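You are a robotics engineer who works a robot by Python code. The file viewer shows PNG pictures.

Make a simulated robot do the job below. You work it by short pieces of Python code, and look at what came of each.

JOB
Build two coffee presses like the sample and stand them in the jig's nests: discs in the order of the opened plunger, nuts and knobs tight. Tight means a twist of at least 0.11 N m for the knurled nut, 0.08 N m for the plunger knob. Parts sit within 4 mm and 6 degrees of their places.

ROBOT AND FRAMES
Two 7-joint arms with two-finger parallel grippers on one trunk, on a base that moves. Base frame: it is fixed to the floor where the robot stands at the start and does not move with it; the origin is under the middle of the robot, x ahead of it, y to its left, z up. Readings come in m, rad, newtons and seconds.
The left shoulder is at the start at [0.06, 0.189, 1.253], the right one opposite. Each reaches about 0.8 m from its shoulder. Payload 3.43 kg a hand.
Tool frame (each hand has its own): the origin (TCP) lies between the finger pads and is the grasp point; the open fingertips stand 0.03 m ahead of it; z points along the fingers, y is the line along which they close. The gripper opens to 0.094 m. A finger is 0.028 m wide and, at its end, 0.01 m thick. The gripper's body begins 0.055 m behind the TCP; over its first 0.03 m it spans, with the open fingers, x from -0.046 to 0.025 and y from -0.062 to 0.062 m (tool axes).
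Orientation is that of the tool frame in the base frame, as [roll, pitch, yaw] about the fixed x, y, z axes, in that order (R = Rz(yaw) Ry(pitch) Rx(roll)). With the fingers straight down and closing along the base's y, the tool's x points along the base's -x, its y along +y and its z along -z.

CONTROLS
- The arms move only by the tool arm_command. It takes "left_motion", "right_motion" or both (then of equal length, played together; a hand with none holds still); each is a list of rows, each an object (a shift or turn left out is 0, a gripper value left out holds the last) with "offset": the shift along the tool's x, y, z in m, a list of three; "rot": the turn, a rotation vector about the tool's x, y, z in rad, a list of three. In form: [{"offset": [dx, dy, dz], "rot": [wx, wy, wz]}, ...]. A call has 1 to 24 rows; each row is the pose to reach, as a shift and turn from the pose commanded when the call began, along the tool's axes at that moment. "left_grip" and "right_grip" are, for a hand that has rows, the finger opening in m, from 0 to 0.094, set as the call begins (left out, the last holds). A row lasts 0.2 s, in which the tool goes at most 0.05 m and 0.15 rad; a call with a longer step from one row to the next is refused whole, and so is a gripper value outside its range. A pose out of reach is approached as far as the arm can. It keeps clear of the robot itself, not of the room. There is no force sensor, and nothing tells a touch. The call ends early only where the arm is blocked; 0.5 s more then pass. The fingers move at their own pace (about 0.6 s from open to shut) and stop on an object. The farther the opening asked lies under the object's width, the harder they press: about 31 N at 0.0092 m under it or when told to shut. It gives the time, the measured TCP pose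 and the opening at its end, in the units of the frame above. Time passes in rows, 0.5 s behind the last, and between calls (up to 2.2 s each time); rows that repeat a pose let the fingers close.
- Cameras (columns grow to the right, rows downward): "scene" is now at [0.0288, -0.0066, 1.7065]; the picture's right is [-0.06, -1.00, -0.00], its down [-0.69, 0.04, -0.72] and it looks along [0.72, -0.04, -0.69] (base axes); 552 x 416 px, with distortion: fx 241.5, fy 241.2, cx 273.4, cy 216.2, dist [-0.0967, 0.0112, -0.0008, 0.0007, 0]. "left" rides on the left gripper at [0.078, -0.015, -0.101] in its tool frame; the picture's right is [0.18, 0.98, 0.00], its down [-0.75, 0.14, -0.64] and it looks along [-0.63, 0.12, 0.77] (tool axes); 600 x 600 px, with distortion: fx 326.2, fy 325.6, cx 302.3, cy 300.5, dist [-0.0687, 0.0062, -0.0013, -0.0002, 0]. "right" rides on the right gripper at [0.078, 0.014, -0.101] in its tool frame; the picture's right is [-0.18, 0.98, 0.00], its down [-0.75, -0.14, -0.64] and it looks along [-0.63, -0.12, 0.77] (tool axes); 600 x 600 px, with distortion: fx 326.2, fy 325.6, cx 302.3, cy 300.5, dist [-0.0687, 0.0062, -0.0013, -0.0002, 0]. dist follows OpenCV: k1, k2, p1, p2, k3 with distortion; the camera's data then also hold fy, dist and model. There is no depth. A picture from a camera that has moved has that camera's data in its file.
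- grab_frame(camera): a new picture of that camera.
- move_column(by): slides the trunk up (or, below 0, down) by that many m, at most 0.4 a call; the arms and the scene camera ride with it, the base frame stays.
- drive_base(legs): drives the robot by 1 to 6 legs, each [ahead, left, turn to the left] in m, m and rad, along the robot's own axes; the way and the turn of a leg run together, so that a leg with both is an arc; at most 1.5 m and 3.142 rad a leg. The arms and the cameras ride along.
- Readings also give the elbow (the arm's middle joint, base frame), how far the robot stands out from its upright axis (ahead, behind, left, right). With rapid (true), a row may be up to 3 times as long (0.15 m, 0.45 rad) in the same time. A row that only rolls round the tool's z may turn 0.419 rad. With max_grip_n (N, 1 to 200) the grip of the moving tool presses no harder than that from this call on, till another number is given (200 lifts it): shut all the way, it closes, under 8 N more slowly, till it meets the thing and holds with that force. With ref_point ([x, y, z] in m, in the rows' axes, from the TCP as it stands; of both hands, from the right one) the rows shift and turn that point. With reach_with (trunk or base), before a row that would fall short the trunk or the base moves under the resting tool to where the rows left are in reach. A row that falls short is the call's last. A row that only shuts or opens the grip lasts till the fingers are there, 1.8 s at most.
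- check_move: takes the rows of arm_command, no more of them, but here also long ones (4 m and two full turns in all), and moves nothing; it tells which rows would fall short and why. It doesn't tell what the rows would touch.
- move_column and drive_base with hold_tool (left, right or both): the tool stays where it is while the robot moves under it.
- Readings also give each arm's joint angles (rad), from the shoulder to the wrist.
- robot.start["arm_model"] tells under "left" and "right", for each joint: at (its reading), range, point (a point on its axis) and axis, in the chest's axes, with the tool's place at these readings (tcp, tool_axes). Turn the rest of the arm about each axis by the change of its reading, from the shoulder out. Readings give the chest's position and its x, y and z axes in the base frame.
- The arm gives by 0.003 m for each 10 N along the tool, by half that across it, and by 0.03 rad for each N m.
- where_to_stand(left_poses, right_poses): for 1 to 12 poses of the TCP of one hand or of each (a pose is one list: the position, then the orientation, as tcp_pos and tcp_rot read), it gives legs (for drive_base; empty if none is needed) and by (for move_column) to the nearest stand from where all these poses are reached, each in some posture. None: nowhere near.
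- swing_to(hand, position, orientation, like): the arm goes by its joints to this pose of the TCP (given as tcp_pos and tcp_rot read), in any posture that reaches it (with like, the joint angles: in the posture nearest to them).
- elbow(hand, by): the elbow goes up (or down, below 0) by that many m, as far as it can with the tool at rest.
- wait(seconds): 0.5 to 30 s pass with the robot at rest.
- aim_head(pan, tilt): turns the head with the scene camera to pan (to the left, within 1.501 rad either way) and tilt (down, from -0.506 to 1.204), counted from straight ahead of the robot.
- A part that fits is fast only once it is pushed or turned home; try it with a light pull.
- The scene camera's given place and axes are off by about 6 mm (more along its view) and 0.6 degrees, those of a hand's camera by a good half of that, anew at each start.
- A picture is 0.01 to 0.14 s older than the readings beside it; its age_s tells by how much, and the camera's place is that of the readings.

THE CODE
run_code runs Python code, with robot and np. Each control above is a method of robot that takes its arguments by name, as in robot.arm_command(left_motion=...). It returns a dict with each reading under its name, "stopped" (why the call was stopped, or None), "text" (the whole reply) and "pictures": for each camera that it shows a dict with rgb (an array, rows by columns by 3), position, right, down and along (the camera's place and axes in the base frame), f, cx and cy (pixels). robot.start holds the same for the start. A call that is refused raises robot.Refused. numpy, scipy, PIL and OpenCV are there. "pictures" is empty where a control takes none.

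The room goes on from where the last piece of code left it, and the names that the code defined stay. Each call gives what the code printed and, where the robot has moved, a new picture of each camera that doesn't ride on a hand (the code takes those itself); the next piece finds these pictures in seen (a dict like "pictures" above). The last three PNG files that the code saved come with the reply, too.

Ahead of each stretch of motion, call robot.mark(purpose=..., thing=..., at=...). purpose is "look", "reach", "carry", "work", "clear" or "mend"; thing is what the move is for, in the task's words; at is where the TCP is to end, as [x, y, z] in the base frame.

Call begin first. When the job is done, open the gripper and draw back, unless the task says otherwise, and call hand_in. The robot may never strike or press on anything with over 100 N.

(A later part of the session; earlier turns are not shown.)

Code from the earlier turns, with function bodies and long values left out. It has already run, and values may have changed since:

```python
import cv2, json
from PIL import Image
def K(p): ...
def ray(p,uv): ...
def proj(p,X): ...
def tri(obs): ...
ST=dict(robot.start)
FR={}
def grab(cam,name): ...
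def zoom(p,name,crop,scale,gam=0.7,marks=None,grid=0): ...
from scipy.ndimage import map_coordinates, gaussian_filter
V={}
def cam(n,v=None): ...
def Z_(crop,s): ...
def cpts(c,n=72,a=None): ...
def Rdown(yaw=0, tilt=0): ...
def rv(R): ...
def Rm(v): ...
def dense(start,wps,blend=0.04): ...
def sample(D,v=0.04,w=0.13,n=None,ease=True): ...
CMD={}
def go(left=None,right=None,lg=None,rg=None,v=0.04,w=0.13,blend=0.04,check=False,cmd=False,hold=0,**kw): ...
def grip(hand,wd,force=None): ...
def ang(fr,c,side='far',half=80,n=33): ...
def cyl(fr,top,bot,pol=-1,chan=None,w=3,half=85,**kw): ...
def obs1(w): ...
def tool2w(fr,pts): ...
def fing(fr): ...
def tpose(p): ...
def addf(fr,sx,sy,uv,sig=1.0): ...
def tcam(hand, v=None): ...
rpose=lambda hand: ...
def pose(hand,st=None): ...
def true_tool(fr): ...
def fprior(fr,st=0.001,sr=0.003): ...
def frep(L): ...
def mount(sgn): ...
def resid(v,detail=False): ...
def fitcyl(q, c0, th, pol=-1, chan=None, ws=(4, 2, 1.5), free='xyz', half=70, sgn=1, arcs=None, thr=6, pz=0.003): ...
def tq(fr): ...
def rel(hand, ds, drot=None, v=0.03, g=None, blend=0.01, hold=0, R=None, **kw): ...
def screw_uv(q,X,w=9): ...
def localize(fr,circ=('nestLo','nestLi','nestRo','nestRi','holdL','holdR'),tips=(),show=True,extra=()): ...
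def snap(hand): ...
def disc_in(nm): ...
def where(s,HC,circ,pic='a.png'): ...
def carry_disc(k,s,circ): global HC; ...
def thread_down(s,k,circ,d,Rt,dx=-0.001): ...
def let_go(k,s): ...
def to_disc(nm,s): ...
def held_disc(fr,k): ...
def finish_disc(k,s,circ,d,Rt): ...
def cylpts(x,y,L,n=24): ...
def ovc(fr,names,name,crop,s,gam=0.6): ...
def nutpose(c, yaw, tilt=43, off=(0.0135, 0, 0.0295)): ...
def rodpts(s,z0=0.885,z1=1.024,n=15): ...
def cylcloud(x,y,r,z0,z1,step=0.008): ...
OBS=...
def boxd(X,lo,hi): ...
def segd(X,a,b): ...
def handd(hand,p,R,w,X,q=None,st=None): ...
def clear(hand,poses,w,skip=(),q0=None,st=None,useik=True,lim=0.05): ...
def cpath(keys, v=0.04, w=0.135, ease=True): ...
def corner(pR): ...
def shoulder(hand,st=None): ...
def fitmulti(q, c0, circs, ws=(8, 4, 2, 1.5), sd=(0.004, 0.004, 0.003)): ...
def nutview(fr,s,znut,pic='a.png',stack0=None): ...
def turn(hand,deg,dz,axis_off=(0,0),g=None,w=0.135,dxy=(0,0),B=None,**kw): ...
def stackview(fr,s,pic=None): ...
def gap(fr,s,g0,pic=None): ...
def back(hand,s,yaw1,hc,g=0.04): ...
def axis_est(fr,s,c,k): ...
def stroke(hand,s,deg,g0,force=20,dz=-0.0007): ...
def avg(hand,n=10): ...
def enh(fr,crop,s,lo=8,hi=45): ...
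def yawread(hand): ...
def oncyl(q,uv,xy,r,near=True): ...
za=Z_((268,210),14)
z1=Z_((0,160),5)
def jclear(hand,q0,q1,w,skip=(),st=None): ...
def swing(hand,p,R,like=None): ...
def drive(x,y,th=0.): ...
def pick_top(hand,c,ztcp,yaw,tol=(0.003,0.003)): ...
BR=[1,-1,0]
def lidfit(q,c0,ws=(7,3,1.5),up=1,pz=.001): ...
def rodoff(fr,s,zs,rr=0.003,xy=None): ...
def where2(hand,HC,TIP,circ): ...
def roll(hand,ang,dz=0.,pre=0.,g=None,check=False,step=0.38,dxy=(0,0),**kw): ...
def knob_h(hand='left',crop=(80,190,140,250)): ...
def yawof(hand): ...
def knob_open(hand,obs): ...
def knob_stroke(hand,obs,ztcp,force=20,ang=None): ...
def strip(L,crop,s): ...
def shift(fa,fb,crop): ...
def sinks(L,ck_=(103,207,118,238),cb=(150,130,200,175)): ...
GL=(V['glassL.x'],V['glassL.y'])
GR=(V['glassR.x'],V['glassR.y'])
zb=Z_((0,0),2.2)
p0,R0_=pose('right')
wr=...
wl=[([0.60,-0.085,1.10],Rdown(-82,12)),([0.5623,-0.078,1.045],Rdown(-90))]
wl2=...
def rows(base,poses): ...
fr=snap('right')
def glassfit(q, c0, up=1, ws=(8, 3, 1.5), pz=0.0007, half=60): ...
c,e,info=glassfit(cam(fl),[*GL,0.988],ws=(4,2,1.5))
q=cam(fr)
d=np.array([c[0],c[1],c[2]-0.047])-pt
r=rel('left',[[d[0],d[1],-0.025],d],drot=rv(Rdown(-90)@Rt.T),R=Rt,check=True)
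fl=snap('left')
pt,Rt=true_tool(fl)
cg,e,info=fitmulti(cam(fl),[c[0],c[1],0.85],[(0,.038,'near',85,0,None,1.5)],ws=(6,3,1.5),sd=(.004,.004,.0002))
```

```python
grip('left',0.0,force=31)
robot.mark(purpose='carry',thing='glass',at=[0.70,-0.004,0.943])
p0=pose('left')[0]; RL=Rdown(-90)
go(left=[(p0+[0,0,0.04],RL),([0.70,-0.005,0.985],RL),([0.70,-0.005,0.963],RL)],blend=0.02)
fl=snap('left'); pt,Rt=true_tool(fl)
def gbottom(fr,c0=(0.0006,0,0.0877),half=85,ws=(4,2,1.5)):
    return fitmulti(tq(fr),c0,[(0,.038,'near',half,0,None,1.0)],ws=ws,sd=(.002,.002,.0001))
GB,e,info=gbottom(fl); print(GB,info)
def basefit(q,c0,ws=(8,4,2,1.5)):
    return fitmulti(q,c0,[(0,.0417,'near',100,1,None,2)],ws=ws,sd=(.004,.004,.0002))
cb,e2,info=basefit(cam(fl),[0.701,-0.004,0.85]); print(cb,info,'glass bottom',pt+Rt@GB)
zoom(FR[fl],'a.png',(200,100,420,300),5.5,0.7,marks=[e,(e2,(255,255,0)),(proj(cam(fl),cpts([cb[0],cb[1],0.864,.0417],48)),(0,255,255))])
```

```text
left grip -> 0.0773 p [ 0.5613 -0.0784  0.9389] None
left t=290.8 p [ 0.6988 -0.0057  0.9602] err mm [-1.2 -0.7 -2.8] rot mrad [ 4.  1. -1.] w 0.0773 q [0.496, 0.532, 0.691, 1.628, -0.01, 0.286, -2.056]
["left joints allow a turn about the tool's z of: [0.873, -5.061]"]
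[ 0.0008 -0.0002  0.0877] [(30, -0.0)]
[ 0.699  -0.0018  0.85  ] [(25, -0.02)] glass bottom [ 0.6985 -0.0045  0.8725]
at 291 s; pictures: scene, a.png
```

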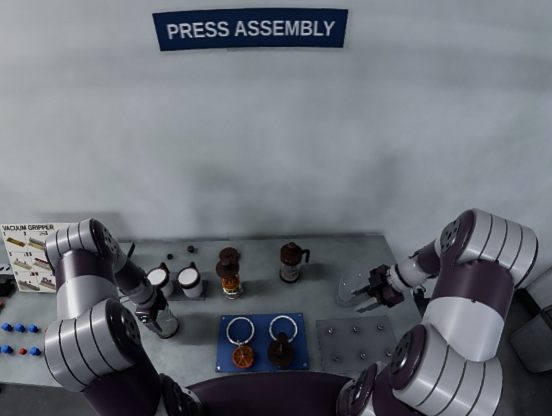

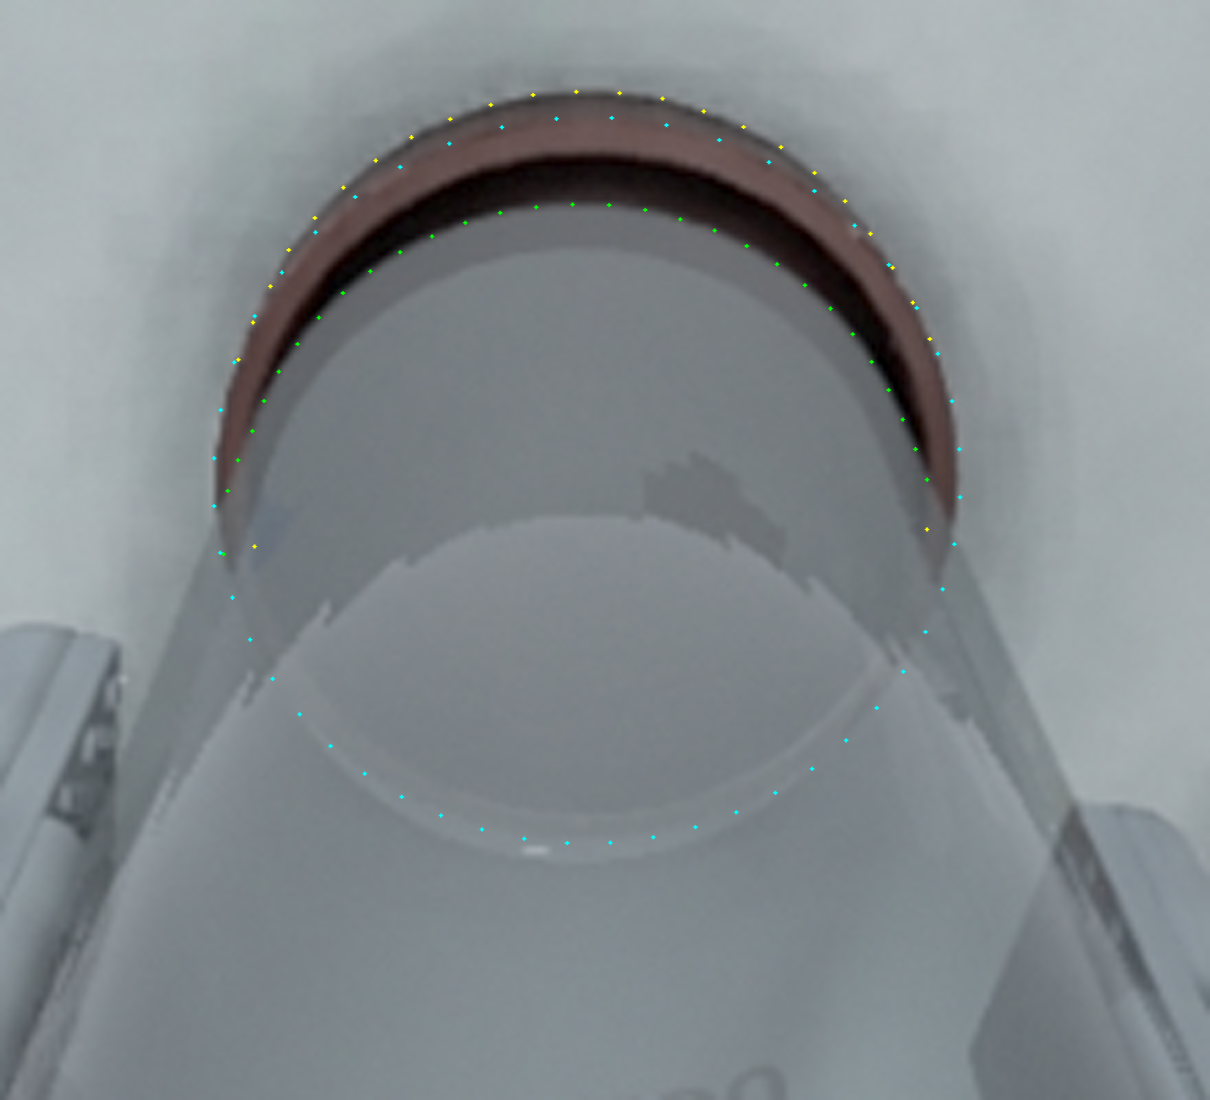

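```python
def basefit(q,c0,ws=(6,3,1.5)):
    return fitmulti(q,c0,[(0,.0414,'near',75,1,None,2),(0.0135,.0414,'near',100,-1,BR,.7),(0.0135,.0383,'near',70,1,None,2)],ws=ws,sd=(.004,.004,.0002))
cb,e2,info=basefit(cam(fl),[cb[0],cb[1],0.85],ws=(2,1.5)); print(cb,info)
d=cb+[0,0,0.0165]-(pt+Rt@GB); print(d*1e3)
rel('left',[[d[0]*.85,d[1]*.85,d[2]]],R=Rt)
fl=snap('left'); pt,Rt=true_tool(fl); cb,e2,info=basefit(cam(fl),cb,ws=(3,2,1.5)); d=cb-(pt+Rt@GB); print(cb,info,'base-glass mm',d*1e3,'tilt',rv(Rt@RL.T)*1e3)
zoom(FR[fl],'a.png',(200,100,420,300),5.5,0.7,marks=[(e2,(255,255,0))])
```

```text
[ 0.699  -0.0015  0.85  ] [(31, 0.17), (33, 0.03), (33, -0.19)]
[ 0.511   2.9949 -5.9929]
left t=291.5 p [ 0.6997 -0.0026  0.9557] err mm [0.4 0.6 1.5] rot mrad [-1. -3.  2.] w 0.0773 q [0.503, 0.552, 0.693, 1.613, -0.01, 0.281, -2.063]
["left joints allow a turn about the tool's z of: [0.873, -5.061]"]
[ 0.6994 -0.0019  0.8501] [(31, 0.02), (31, 0.09), (32, 0.2)] base-glass mm [ -0.2035  -0.3937 -17.9534] tilt [ 2.3511 -1.3325  0.5462]
at 291 s; pictures: scene, a.png
```

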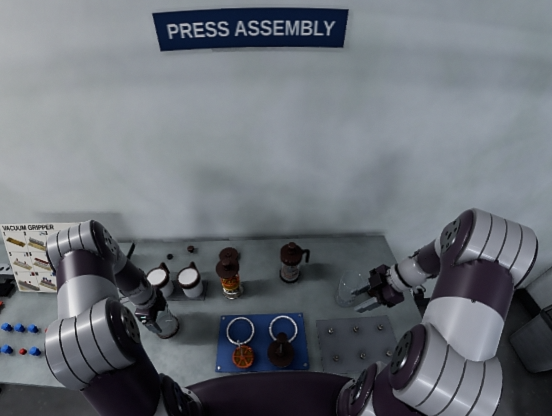

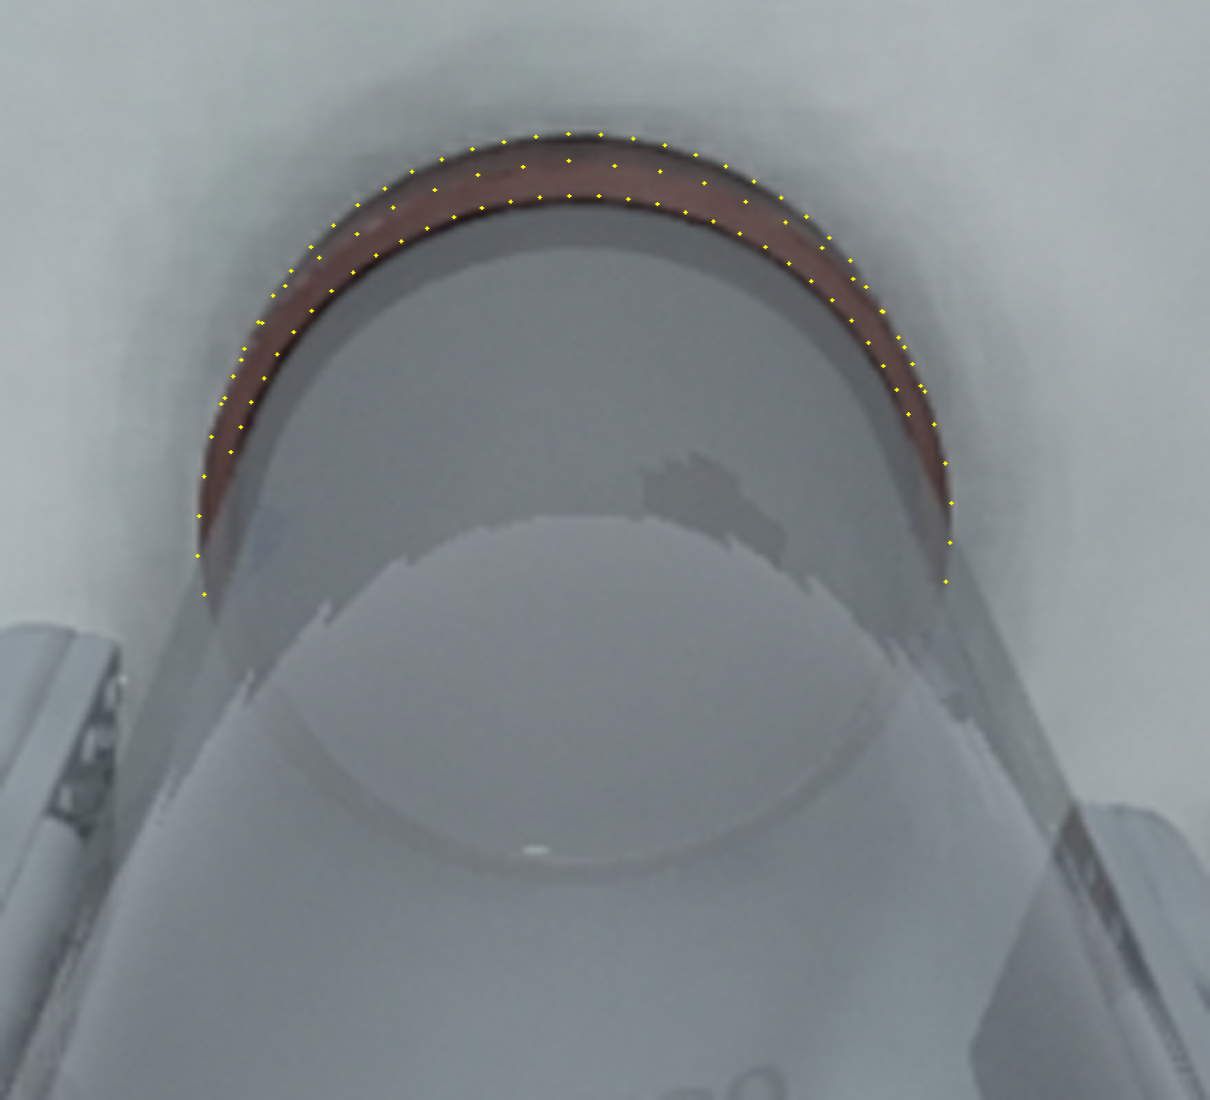

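```python
robot.mark(purpose='work',thing='glass',at=[0.6995,-0.002,0.942])
def rimz(fr,z0=-0.0503):
    c,e,info=fitmulti(tq(fr),[GB[0],GB[1],z0],[(0,.038,'near',35,0,None,2)],ws=(7,3,1.5),sd=(.00005,.00005,.005)); return c[2]
def status(hand,tag=''):
    f=snap(hand); print(tag,f,'z cam %.4f read %.4f'%(tpose(f)[0][2],rpose(hand)[0][2]),'xy',np.round(rpose(hand)[0][:2],4),'rim in tool %.4f'%rimz(f),'tilt',np.round(rv(rpose(hand)[1]@Rdown(corner(rpose(hand))[3]).T)*1e3),'chest z',ST['chest position'][2]); return f
status('left','before')
rel('left',[[0,-0.0002,-0.0175]],v=0.006,R=Rt); f1=status('left','-17.5')
zoom(FR[f1],'a.png',(200,100,420,340),5,0.7)
```

```text
before L127 z cam 0.9557 read 0.9558 xy [ 0.7    -0.0008] rim in tool -0.0513 tilt [ 3.  1. -0.] chest z 1.2579
left t=292.7 p [ 0.7007 -0.0024  0.9423] err mm [1.  0.4 4. ] rot mrad [ 2. -1. -2.] w 0.0773 q [0.503, 0.593, 0.7, 1.585, -0.016, 0.26, -2.059]
["left joints allow a turn about the tool's z of: [0.873, -5.061]"]
-17.5 L128 z cam 0.9423 read 0.9434 xy [0.7012 0.0007] rim in tool -0.0513 tilt [ 6. -2.  0.] chest z 1.2575
at 293 s; pictures: scene, a.png
```

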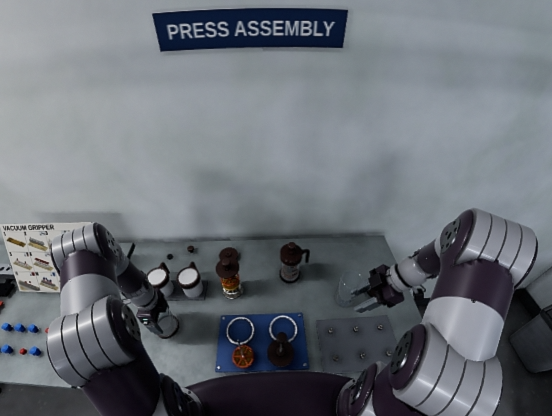

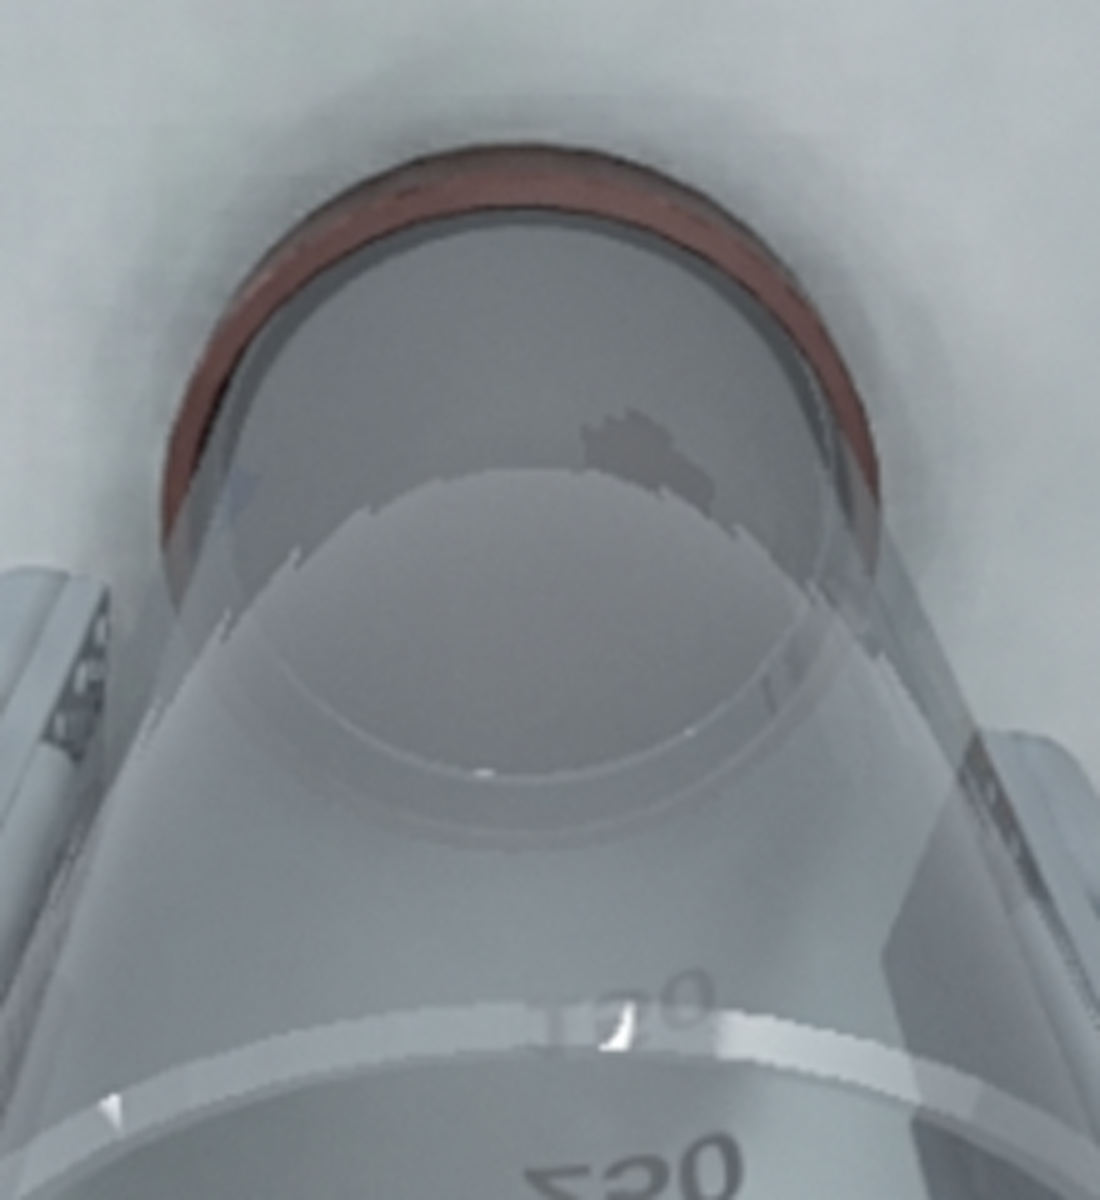

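```python
rel('left',[[0,0,-0.0045]],v=0.006,R=Rt); f2=status('left','-22')
print('base shift px',shift.__name__, end=' ')
for f in(f1,f2): FR[f]['avg']=FR[f]['rgb'].astype(float)
print(shift(f1,f2,(270,122,345,145)))
rel('left',[[0,0,0.009+0.02]],v=0.012,R=Rt); f3=status('left','lift'); FR[f3]['avg']=FR[f3]['rgb'].astype(float); print(shift(f2,f3,(270,122,345,145)))
Image.fromarray(np.hstack([zoom(FR[f],None,(215,105,395,300),3.6,0.7) for f in(f2,f3)])).save('a.png')
fr=snap('right'); zoom(FR[fr],'b.png',(305,250,375,330),10,0.7)
```

```text
left t=293.1 p [ 0.7008 -0.0008  0.9433] err mm [0.1 1.6 5.5] rot mrad [ 7. -2. -2.] w 0.0773 q [0.501, 0.6, 0.698, 1.578, -0.024, 0.26, -2.049]
["left joints allow a turn about the tool's z of: [0.873, -5.061]"]
-22 L129 z cam 0.9433 read 0.9432 xy [0.7013 0.0003] rim in tool -0.0482 tilt [ 9. -3.  0.] chest z 1.2589
base shift px shift [-0.0053 -0.0682]
left t=294.5 p [ 0.7002 -0.0012  0.9634] err mm [-0.6 -0.4 -8.9] rot mrad [0. 3. 1.] w 0.0773 q [0.503, 0.529, 0.684, 1.627, -0.01, 0.3, -2.065]
["left joints allow a turn about the tool's z of: [0.873, -5.061]"]
lift L130 z cam 0.9634 read 0.9637 xy [ 0.7015 -0.0007] rim in tool -0.0483 tilt [ 3.  1. -0.] chest z 1.2581
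[ 0.6883 -5.1483]
at 294 s; pictures: scene, a.png, b.png
```

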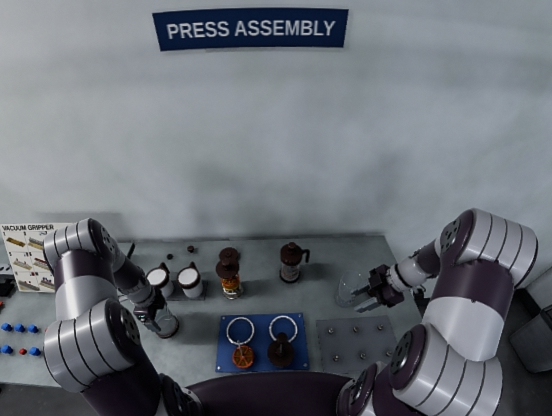

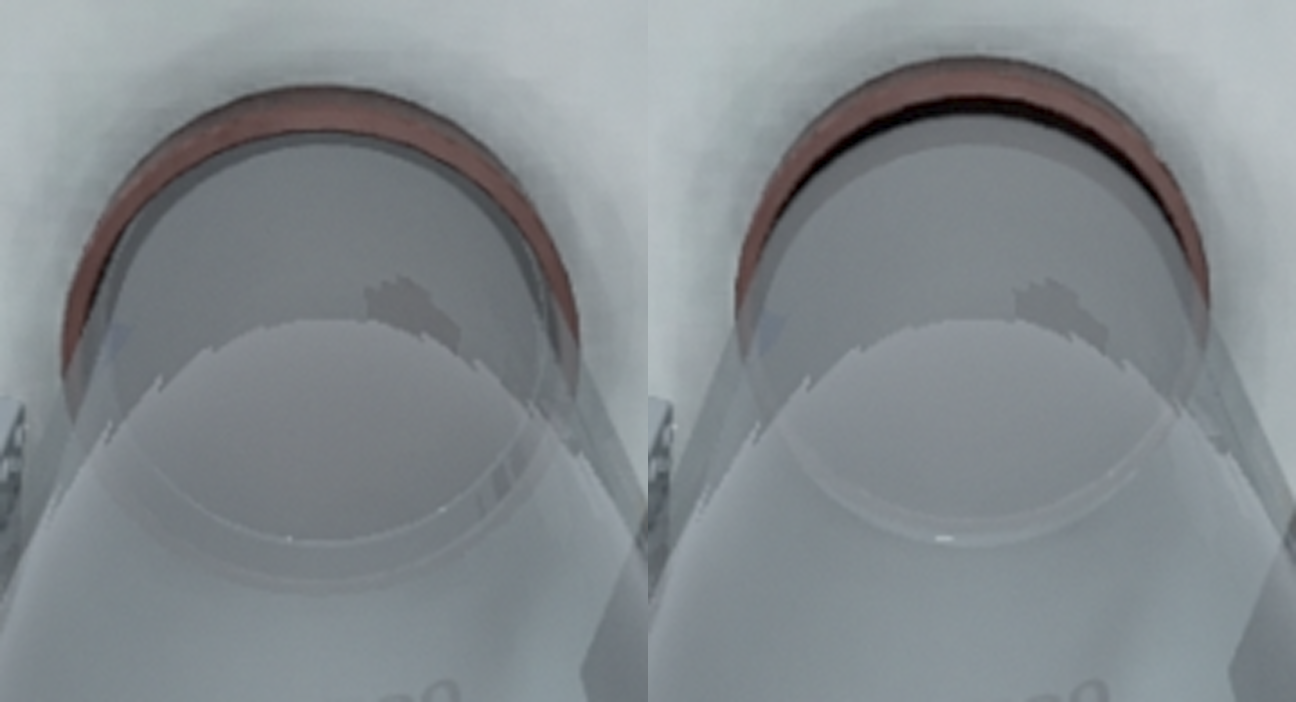

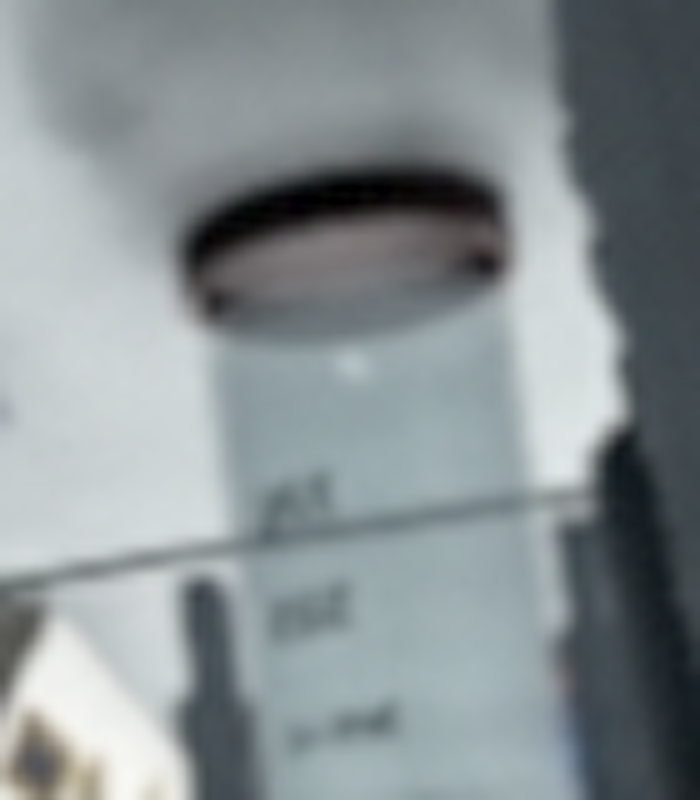

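```python
for f_,crop,s in[('L122',(430,20,600,170),5)]:
    q=cam(f_); cb1,e,info=fitmulti(q,[0.699,-0.002,0.85],[(0,.0414,'near',75,1,None,2),(0.0138,.0414,'far',80,-1,BR,.7)],ws=(5,2,1.5),sd=(.004,.004,.0002)); print(cb1,info)
    zoom(FR[f_],'a.png',crop,s*1.4,0.5,marks=[(proj(q,cpts([cb1[0],cb1[1],0.8638,.0387],40)),(0,255,255)),(proj(q,cpts([cb1[0],cb1[1],0.853,.0387],40)),(255,255,0))])
q=cam('L1'); cb1,e,info=fitmulti(q,[0.701,-0.0037,0.85],[(0,.0414,'near',75,1,None,2),(0.0138,.0414,'far',80,-1,BR,.7)],ws=(3,2,1.5),sd=(.004,.004,.0002)); print(cb1,info)
a=ang(q,cb1,'far',35,15); zs=np.arange(0.848,0.869,0.001)
for r_ in(0.0385,): print([(round(z_,3),int(np.mean([map_coordinates(FR['L1']['rgb'][...,0].astype(float),[[u[1]],[u[0]]],order=1)[0] for u in proj(q,cpts([cb1[0],cb1[1],z_,r_],a=a))]))) for z_ in zs])
zoom(FR['L1'],'b.png',(415,155,505,240),11,0.5,marks=[(proj(q,cpts([cb1[0],cb1[1],0.8638,.0387],40)),(0,255,255)),(proj(q,cpts([cb1[0],cb1[1],0.853,.0387],40)),(255,255,0))])
f=avg('right',6); zoom(dict(rgb=FR[f]['avg']),'c.png',(75,145,180,340),6,0.55,grid=20)
```

```text
[ 0.6962 -0.0017  0.8517] [(32, 0.0), (33, -0.0)]
[ 0.7003 -0.0029  0.8501] [(32, 0.24), (33, 0.34)]
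[(np.float64(0.848), 37), (np.float64(0.849), 33), (np.float64(0.85), 28), (np.float64(0.851), 23), (np.float64(0.852), 17), (np.float64(0.853), 11), (np.float64(0.854), 6), (np.float64(0.855), 3), (np.float64(0.856), 2), (np.float64(0.857), 2), (np.float64(0.858), 3), (np.float64(0.859), 3), (np.float64(0.86), 3), (np.float64(0.861), 7), (np.float64(0.862), 19), (np.float64(0.863), 36), (np.float64(0.864), 57), (np.float64(0.865), 79), (np.float64(0.866), 98), (np.float64(0.867), 114), (np.float64(0.868), 129), (np.float64(0.869), 143)]
at 294 s; pictures: a.png, b.png, c.png
```

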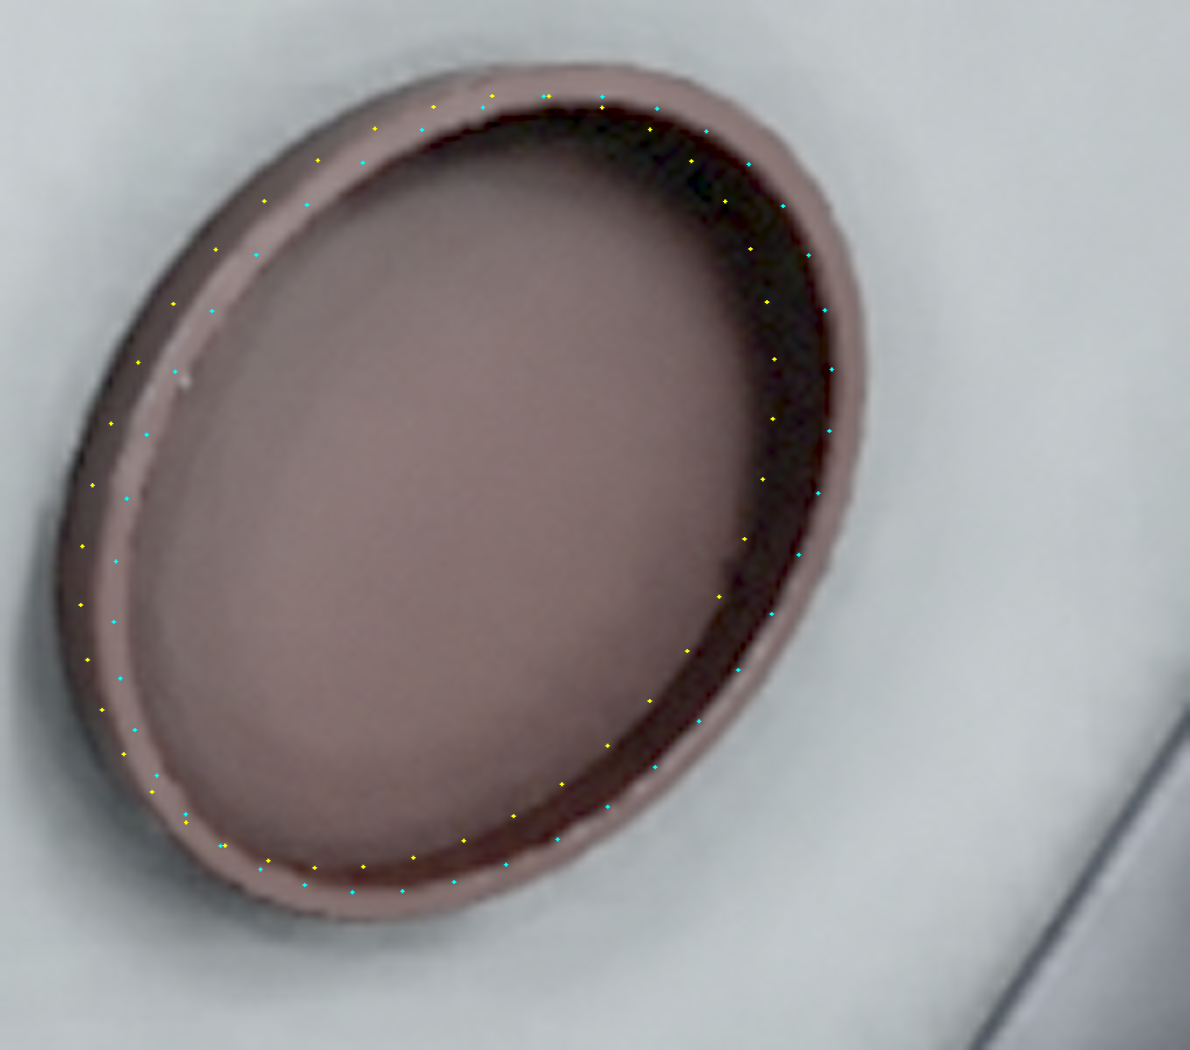

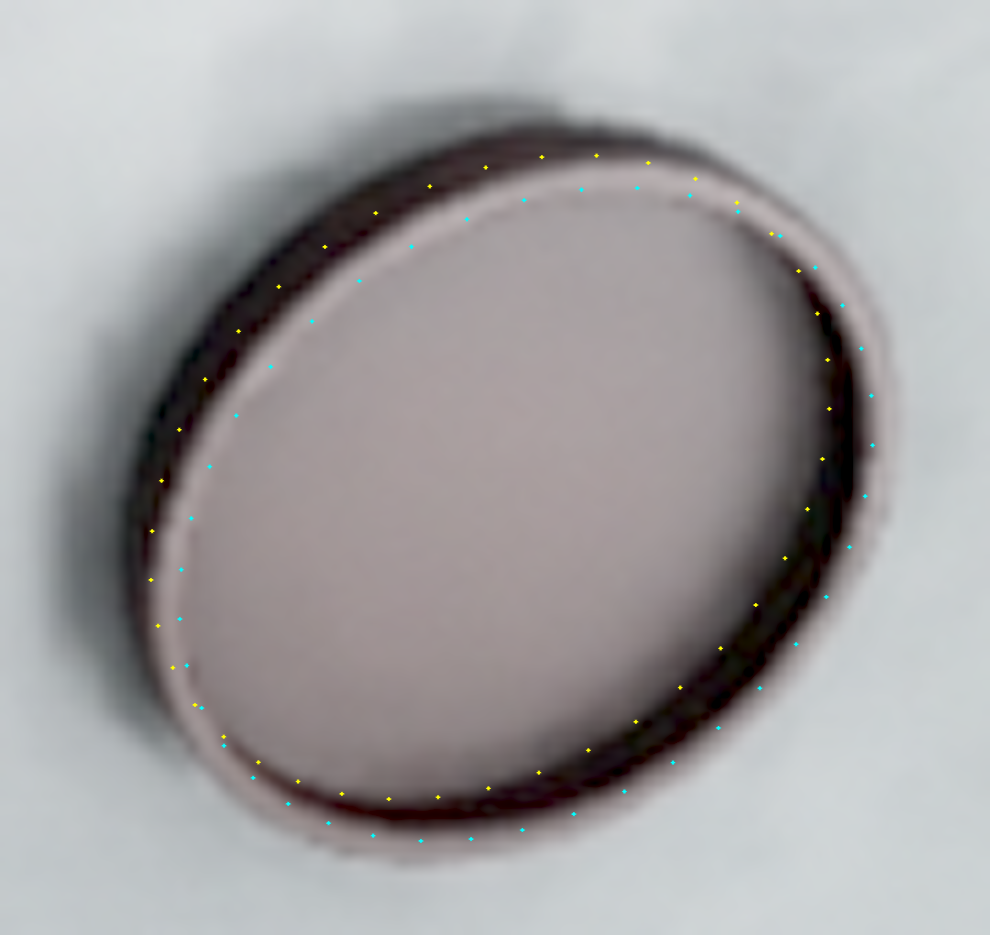

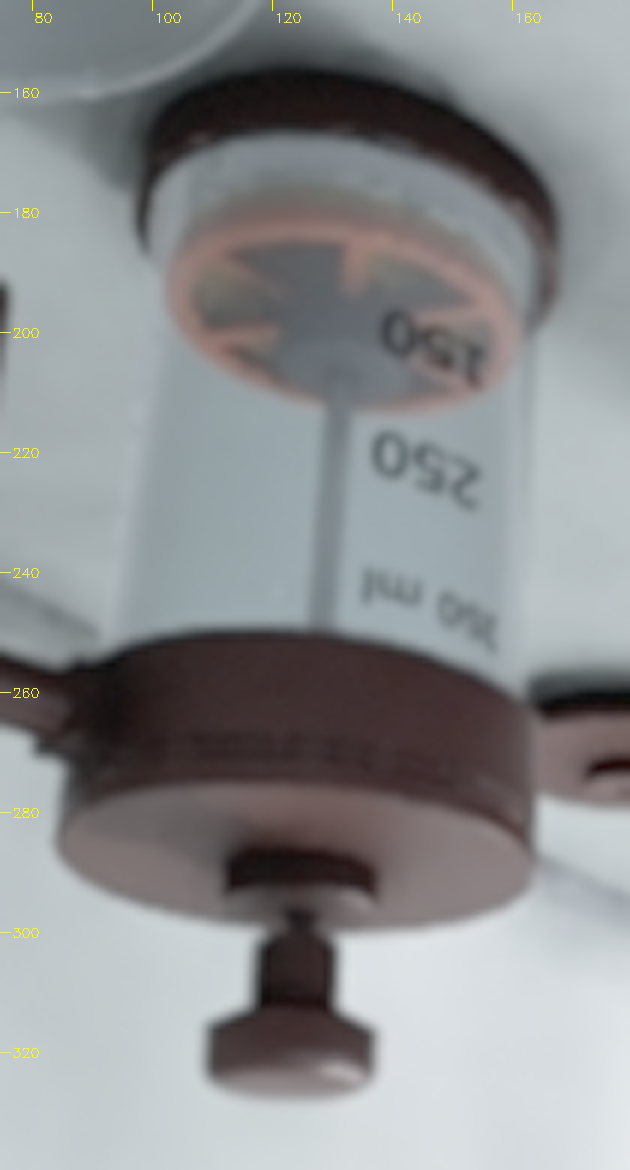

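```python
def unwrap(fr,xy,r,az0,z0=0.845,z1=1.0,half=45,name=None):
    q=cam(fr); g=FR[fr].get('avg',FR[fr]['rgb']).astype(float); zs=np.arange(z1,z0,-0.0002); a=np.radians(az0+np.arange(-half,half,0.3))
    A,Zz=np.meshgrid(a,zs); U=proj(q,np.c_[xy[0]+r*np.cos(A.ravel()),xy[1]+r*np.sin(A.ravel()),Zz.ravel()])
    im=np.stack([map_coordinates(g[...,c],[U[:,1],U[:,0]],order=1).reshape(A.shape) for c in range(3)],2)
    im=np.ascontiguousarray((255*(np.clip(im,0,255)/255)**0.7).astype(np.uint8))
    for z_ in np.arange(np.ceil(z0*100)/100,z1,0.01):
        y=int(round((z1-z_)/0.0002)); cv2.line(im,(0,y),(14,y),(255,255,0),1); cv2.putText(im,'%.2f'%z_,(16,y+4),0,0.4,(255,255,0),1)
    return im
f=avg('right',6); localize(f,circ=('nestRo','nestRi','nestLo','nestLi'))
SS=(0.904,-0.4603); GL=(0.561,-0.0778)
ims=[unwrap('R62',SS,.038,-160),unwrap(f,SS,.038,-150),unwrap('R62',GL,.038,-68),unwrap('R63',GL,.038,-66)]
Image.fromarray(np.hstack(ims)).save('a.png')
```

```text
R133 loc: screws 2 [-0.   0.  -0.8 -1.1] edges [33, 33, 29, 29] corr [-0.1  0.1 -0.5  3.9  0.1  1.3]
at 294 s; pictures: a.png
```

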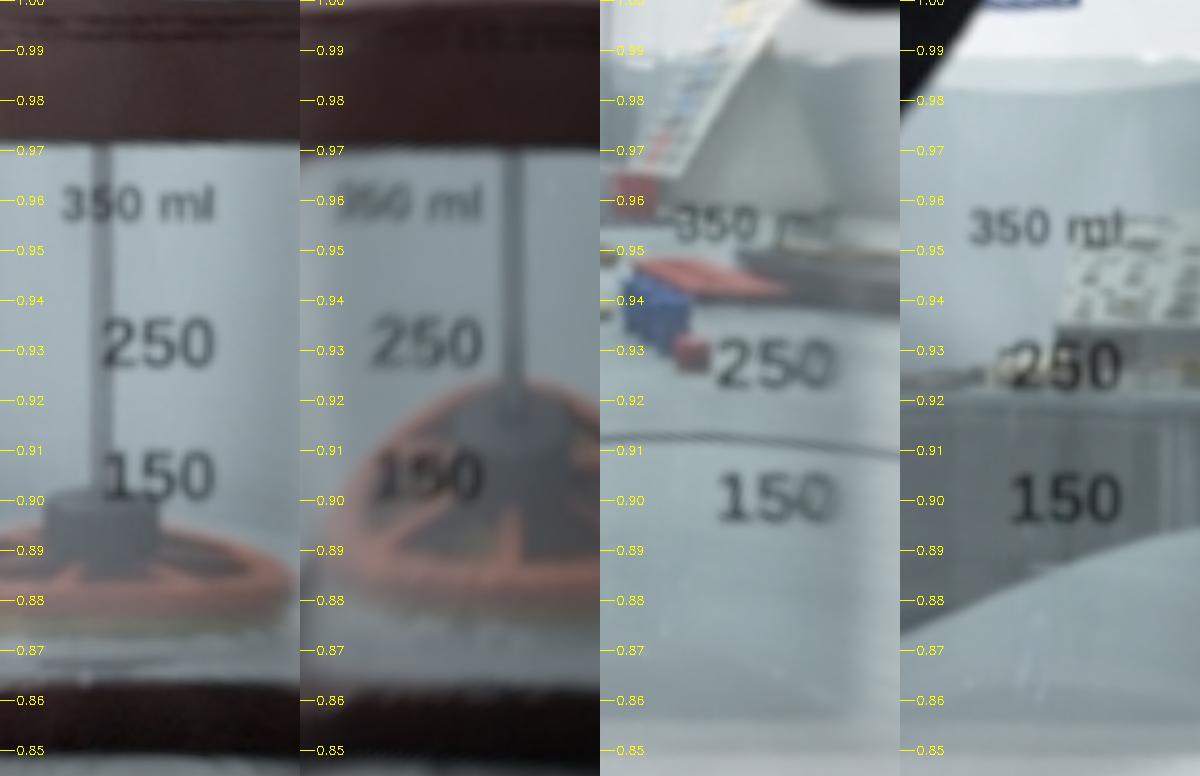

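```python
robot.mark(purpose='work',thing='glass',at=[0.6995,-0.002,0.942])
fl=snap('left'); pt,Rt=true_tool(fl); cb,e2,info=basefit(cam(fl),cb,ws=(4,2,1.5)); d=cb-(pt+Rt@GB); print(cb,info,'base-glass mm',d*1e3)
rel('left',[[d[0]*.8,d[1]*.8,d[2]+0.016]],R=Rt)
fl=snap('left'); pt,Rt=true_tool(fl); cb,e2,info=basefit(cam(fl),cb,ws=(3,2,1.5)); d=cb-(pt+Rt@GB); print(cb,info,'base-glass mm',d*1e3,'tilt',rv(Rt@RL.T)*1e3)
status('left','before'); fa=avg('right',6)
rel('left',[[d[0]*.6-0.0003,d[1]*.6-0.0003,d[2]+0.0045]],v=0.006,R=Rt); f0=status('left','at floor'); fb=avg('right',6)
rel('left',[[-0.0008,-0.001,-0.014]],v=0.005,R=Rt); f1=status('left','pressed 14'); fc=avg('right',6)
print('text shift px',shift(fa,fb,(328,290,345,322)),shift(fb,fc,(328,285,345,317)))
Image.fromarray(np.hstack([zoom(FR[f],None,(215,105,395,340),3.6,0.7) for f in(f0,f1)])).save('a.png')
strip([fa,fb,fc],(310,255,370,335),7.5); import shutil; shutil.copy('a.png','b.png')
Image.fromarray(np.hstack([zoom(FR[f],None,(215,105,395,340),3.6,0.7) for f in(f0,f1)])).save('a.png')
```

```text
[0.6999 0.0002 0.8501] [(31, 0.1), (33, 0.06), (33, -0.22)] base-glass mm [  0.1012   0.3433 -25.5687]
left t=295.1 p [ 0.7003 -0.001   0.9556] err mm [ 0.1 -0.   1.8] rot mrad [ 2.  1. -0.] w 0.0773 q [0.503, 0.555, 0.693, 1.611, -0.01, 0.281, -2.063]
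["left joints allow a turn about the tool's z of: [0.873, -5.061]"]
[0.7002 0.001  0.8522] [(31, 0.14), (33, -0.11), (32, -0.07)] base-glass mm [  0.3364   0.6274 -15.6348] tilt [5.1603 2.4729 1.2174]
before L136 z cam 0.9556 read 0.9560 xy [ 0.7013 -0.0005] rim in tool -0.0513 tilt [ 3. -1.  0.] chest z 1.2581
left t=296.4 p [ 0.7005 -0.0018  0.9422] err mm [ 0.3 -0.9 -2.2] rot mrad [-3. -1. -1.] w 0.0773 q [0.504, 0.59, 0.698, 1.587, -0.012, 0.264, -2.063]
["left joints allow a turn about the tool's z of: [0.873, -5.061]"]
at floor L138 z cam 0.9422 read 0.9440 xy [ 0.7009 -0.0005] rim in tool -0.0513 tilt [ 3.  1. -0.] chest z 1.2581
left t=297.4 p [ 0.7004 -0.0029  0.9422] err mm [ 0.7 -0.1 13.9] rot mrad [ 6. -5. -3.] w 0.0773 q [0.501, 0.6, 0.7, 1.578, -0.026, 0.258, -2.046]
["left joints allow a turn about the tool's z of: [0.873, -5.061]"]
pressed 14 L140 z cam 0.9422 read 0.9428 xy [ 0.7009 -0.0017] rim in tool -0.0483 tilt [ 9. -1.  0.] chest z 1.2587
text shift px [ 0.0508 -0.9986] [-0.8322 -0.2792]
at 297 s; pictures: scene, b.png, a.png
```

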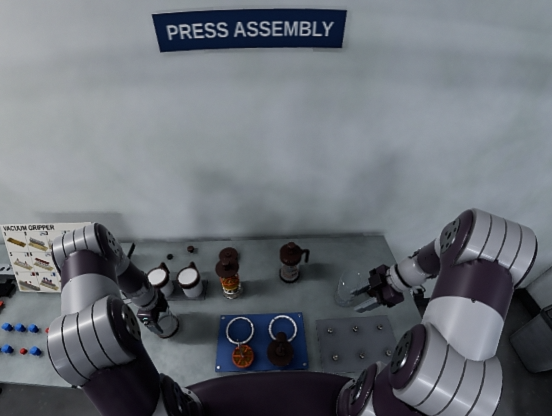

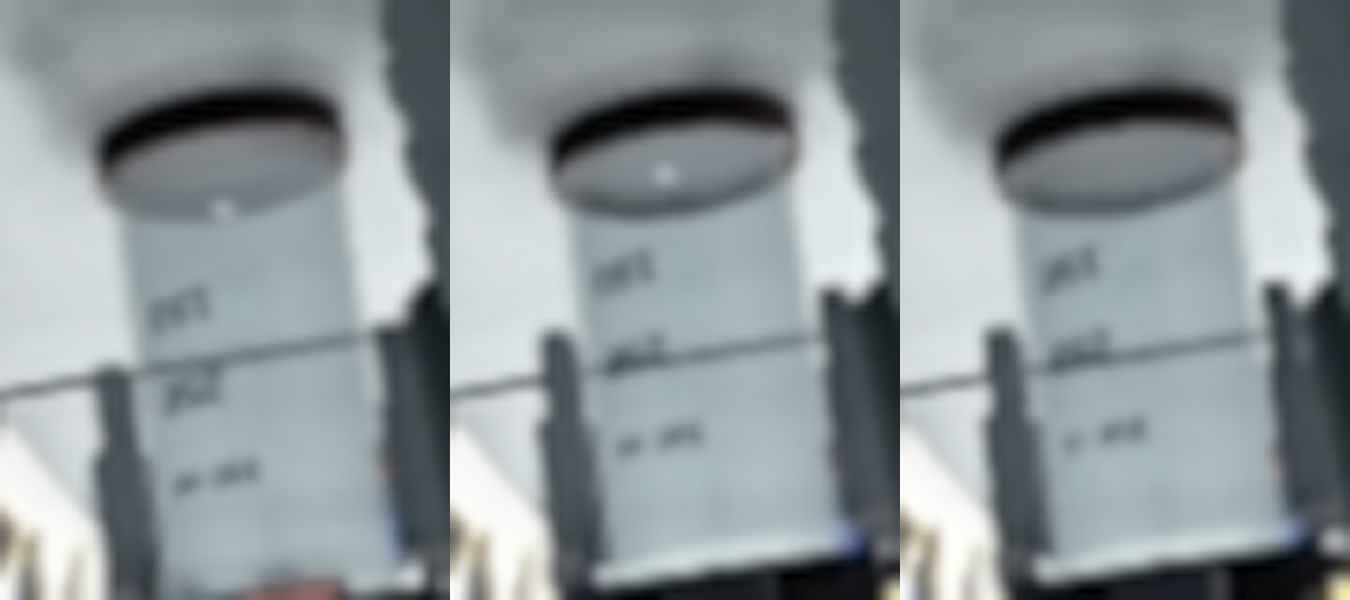

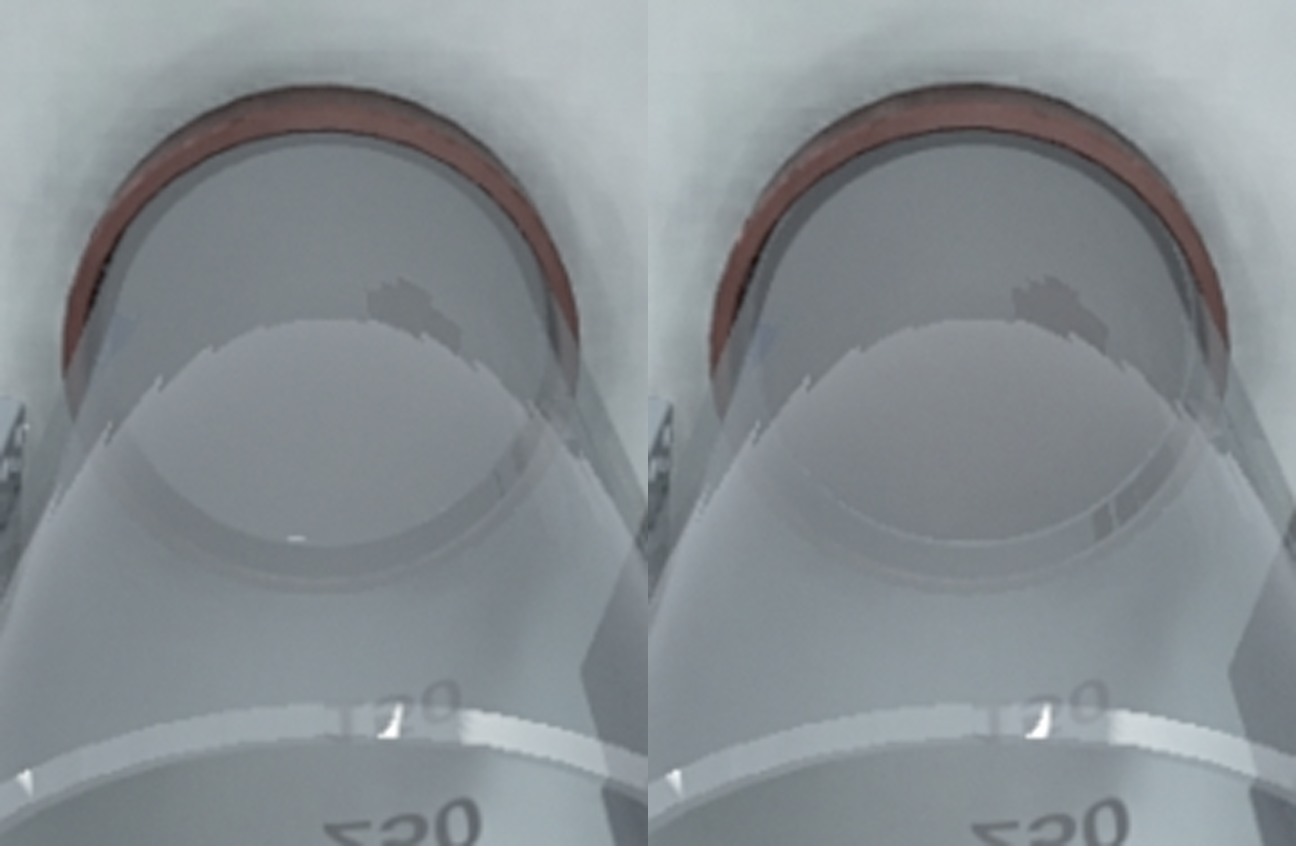

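```python
f=avg('left',6); s=grab('scene','S_a')
Image.fromarray(FR[f]['avg'].astype(np.uint8)).resize((900,900)).save('a.png')
zoom(s,'b.png',(0,0,552,416),2.2)
r_=snap('right'); Image.fromarray(FR[r_]['rgb']).resize((900,900)).save('c.png')
print(f,r_,pose('left'),CMD['left'],ST)
print(OBS.keys())
```

```text
L142 R143 (array([ 0.7004, -0.0029,  0.9422]), array([[ 0.0013,  1.    ,  0.0021],
       [ 0.9999, -0.0013,  0.0114],
       [ 0.0114,  0.0021, -0.9999]])) (array([ 0.6997, -0.0028,  0.9282]), array([[-0.0012,  1.    , -0.0025],
       [ 1.    ,  0.0012,  0.0052],
       [ 0.0052, -0.0025, -1.    ]])) {'stopped': None, 'text': "time: 297.4\nleft_tcp_pos: [0.7009, -0.0017, 0.9428]\nleft_tcp_rot: [3.141, -0.009, 1.569]\nleft_gripper_width: 0.0773\nleft_joint angles: [0.501, 0.6, 0.7, 1.578, -0.026, 0.258, -2.046]\nleft_elbow: [0.6108, -0.0521, 1.3994]\nright_tcp_pos: [0.656, -0.6309, 1.0991]\nright_tcp_rot: [-3.139, 0.583, -1.66]\nright_gripper_width: 0.0423\nright_joint angles: [0.639, 0.079, 0.824, 1.721, 0.614, 0.946, -2.595]\nright_elbow: [0.5182, -0.6454, 1.4893]\nleft joints allow a turn about the tool's z of: [0.873, -5.061]\ntrunk travel left (down, up): [-0.828, 0.162]\nrobot x, y, heading: [0.3289, -0.3619, -0.002]\nstands out: [0.426, 0.261, 0.463, 0.442]\nchest position: [0.3277, -0.3635, 1.2587]\nchest axes: [[1.0, -0.001, 0.0008], [0.001, 1.0, 0.0016], [-0.0008, -0.0016, 1.0]]\nhead pan, tilt: [-0.061, 0.761]", 'time': 297.4, 'left_tcp_pos': [0.7009, -0.0017, 0.9428], 'left_tcp_rot': [3.141, -0.009, 1.569], 'left_gripper_width': 0.0773, 'left_joint angles': [0.501, 0.6, 0.7, 1.578, -0.026, 0.258, -2.046], 'left_elbow': [0.6108, -0.0521, 1.3994], 'right_tcp_pos': [0.656, -0.6309, 1.0991], 'right_tcp_rot': [-3.139, 0.583, -1.66], 'right_gripper_width':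 0.0423, 'right_joint angles': [0.639, 0.079, 0.824, 1.721, 0.614, 0.946, -2.595], 'right_elbow': [0.5182, -0.6454, 1.4893], "left joints allow a turn about the tool's z of": [0.873, -5.061], 'trunk travel left (down, up)': [-0.828, 0.162], 'robot x, y, heading': [0.3289, -0.3619, -0.002], 'stands out': [0.426, 0.261, 0.463, 0.442], 'chest position': [0.3277, -0.3635, 1.2587], 'chest axes': [[1.0, -0.001, 0.0008], [0.001, 1.0, 0.0016], [-0.0008, -0.0016, 1.0]], 'head pan, tilt': [-0.061, 0.761]}
dict_keys(['rodR', 'rodL', 'stackR', 'stackL', 'glassL', 'glassR', 'sample', 'opened', 'peg1', 'peg2', 'lidR'])
at 297 s; pictures: a.png, b.png, c.png
```

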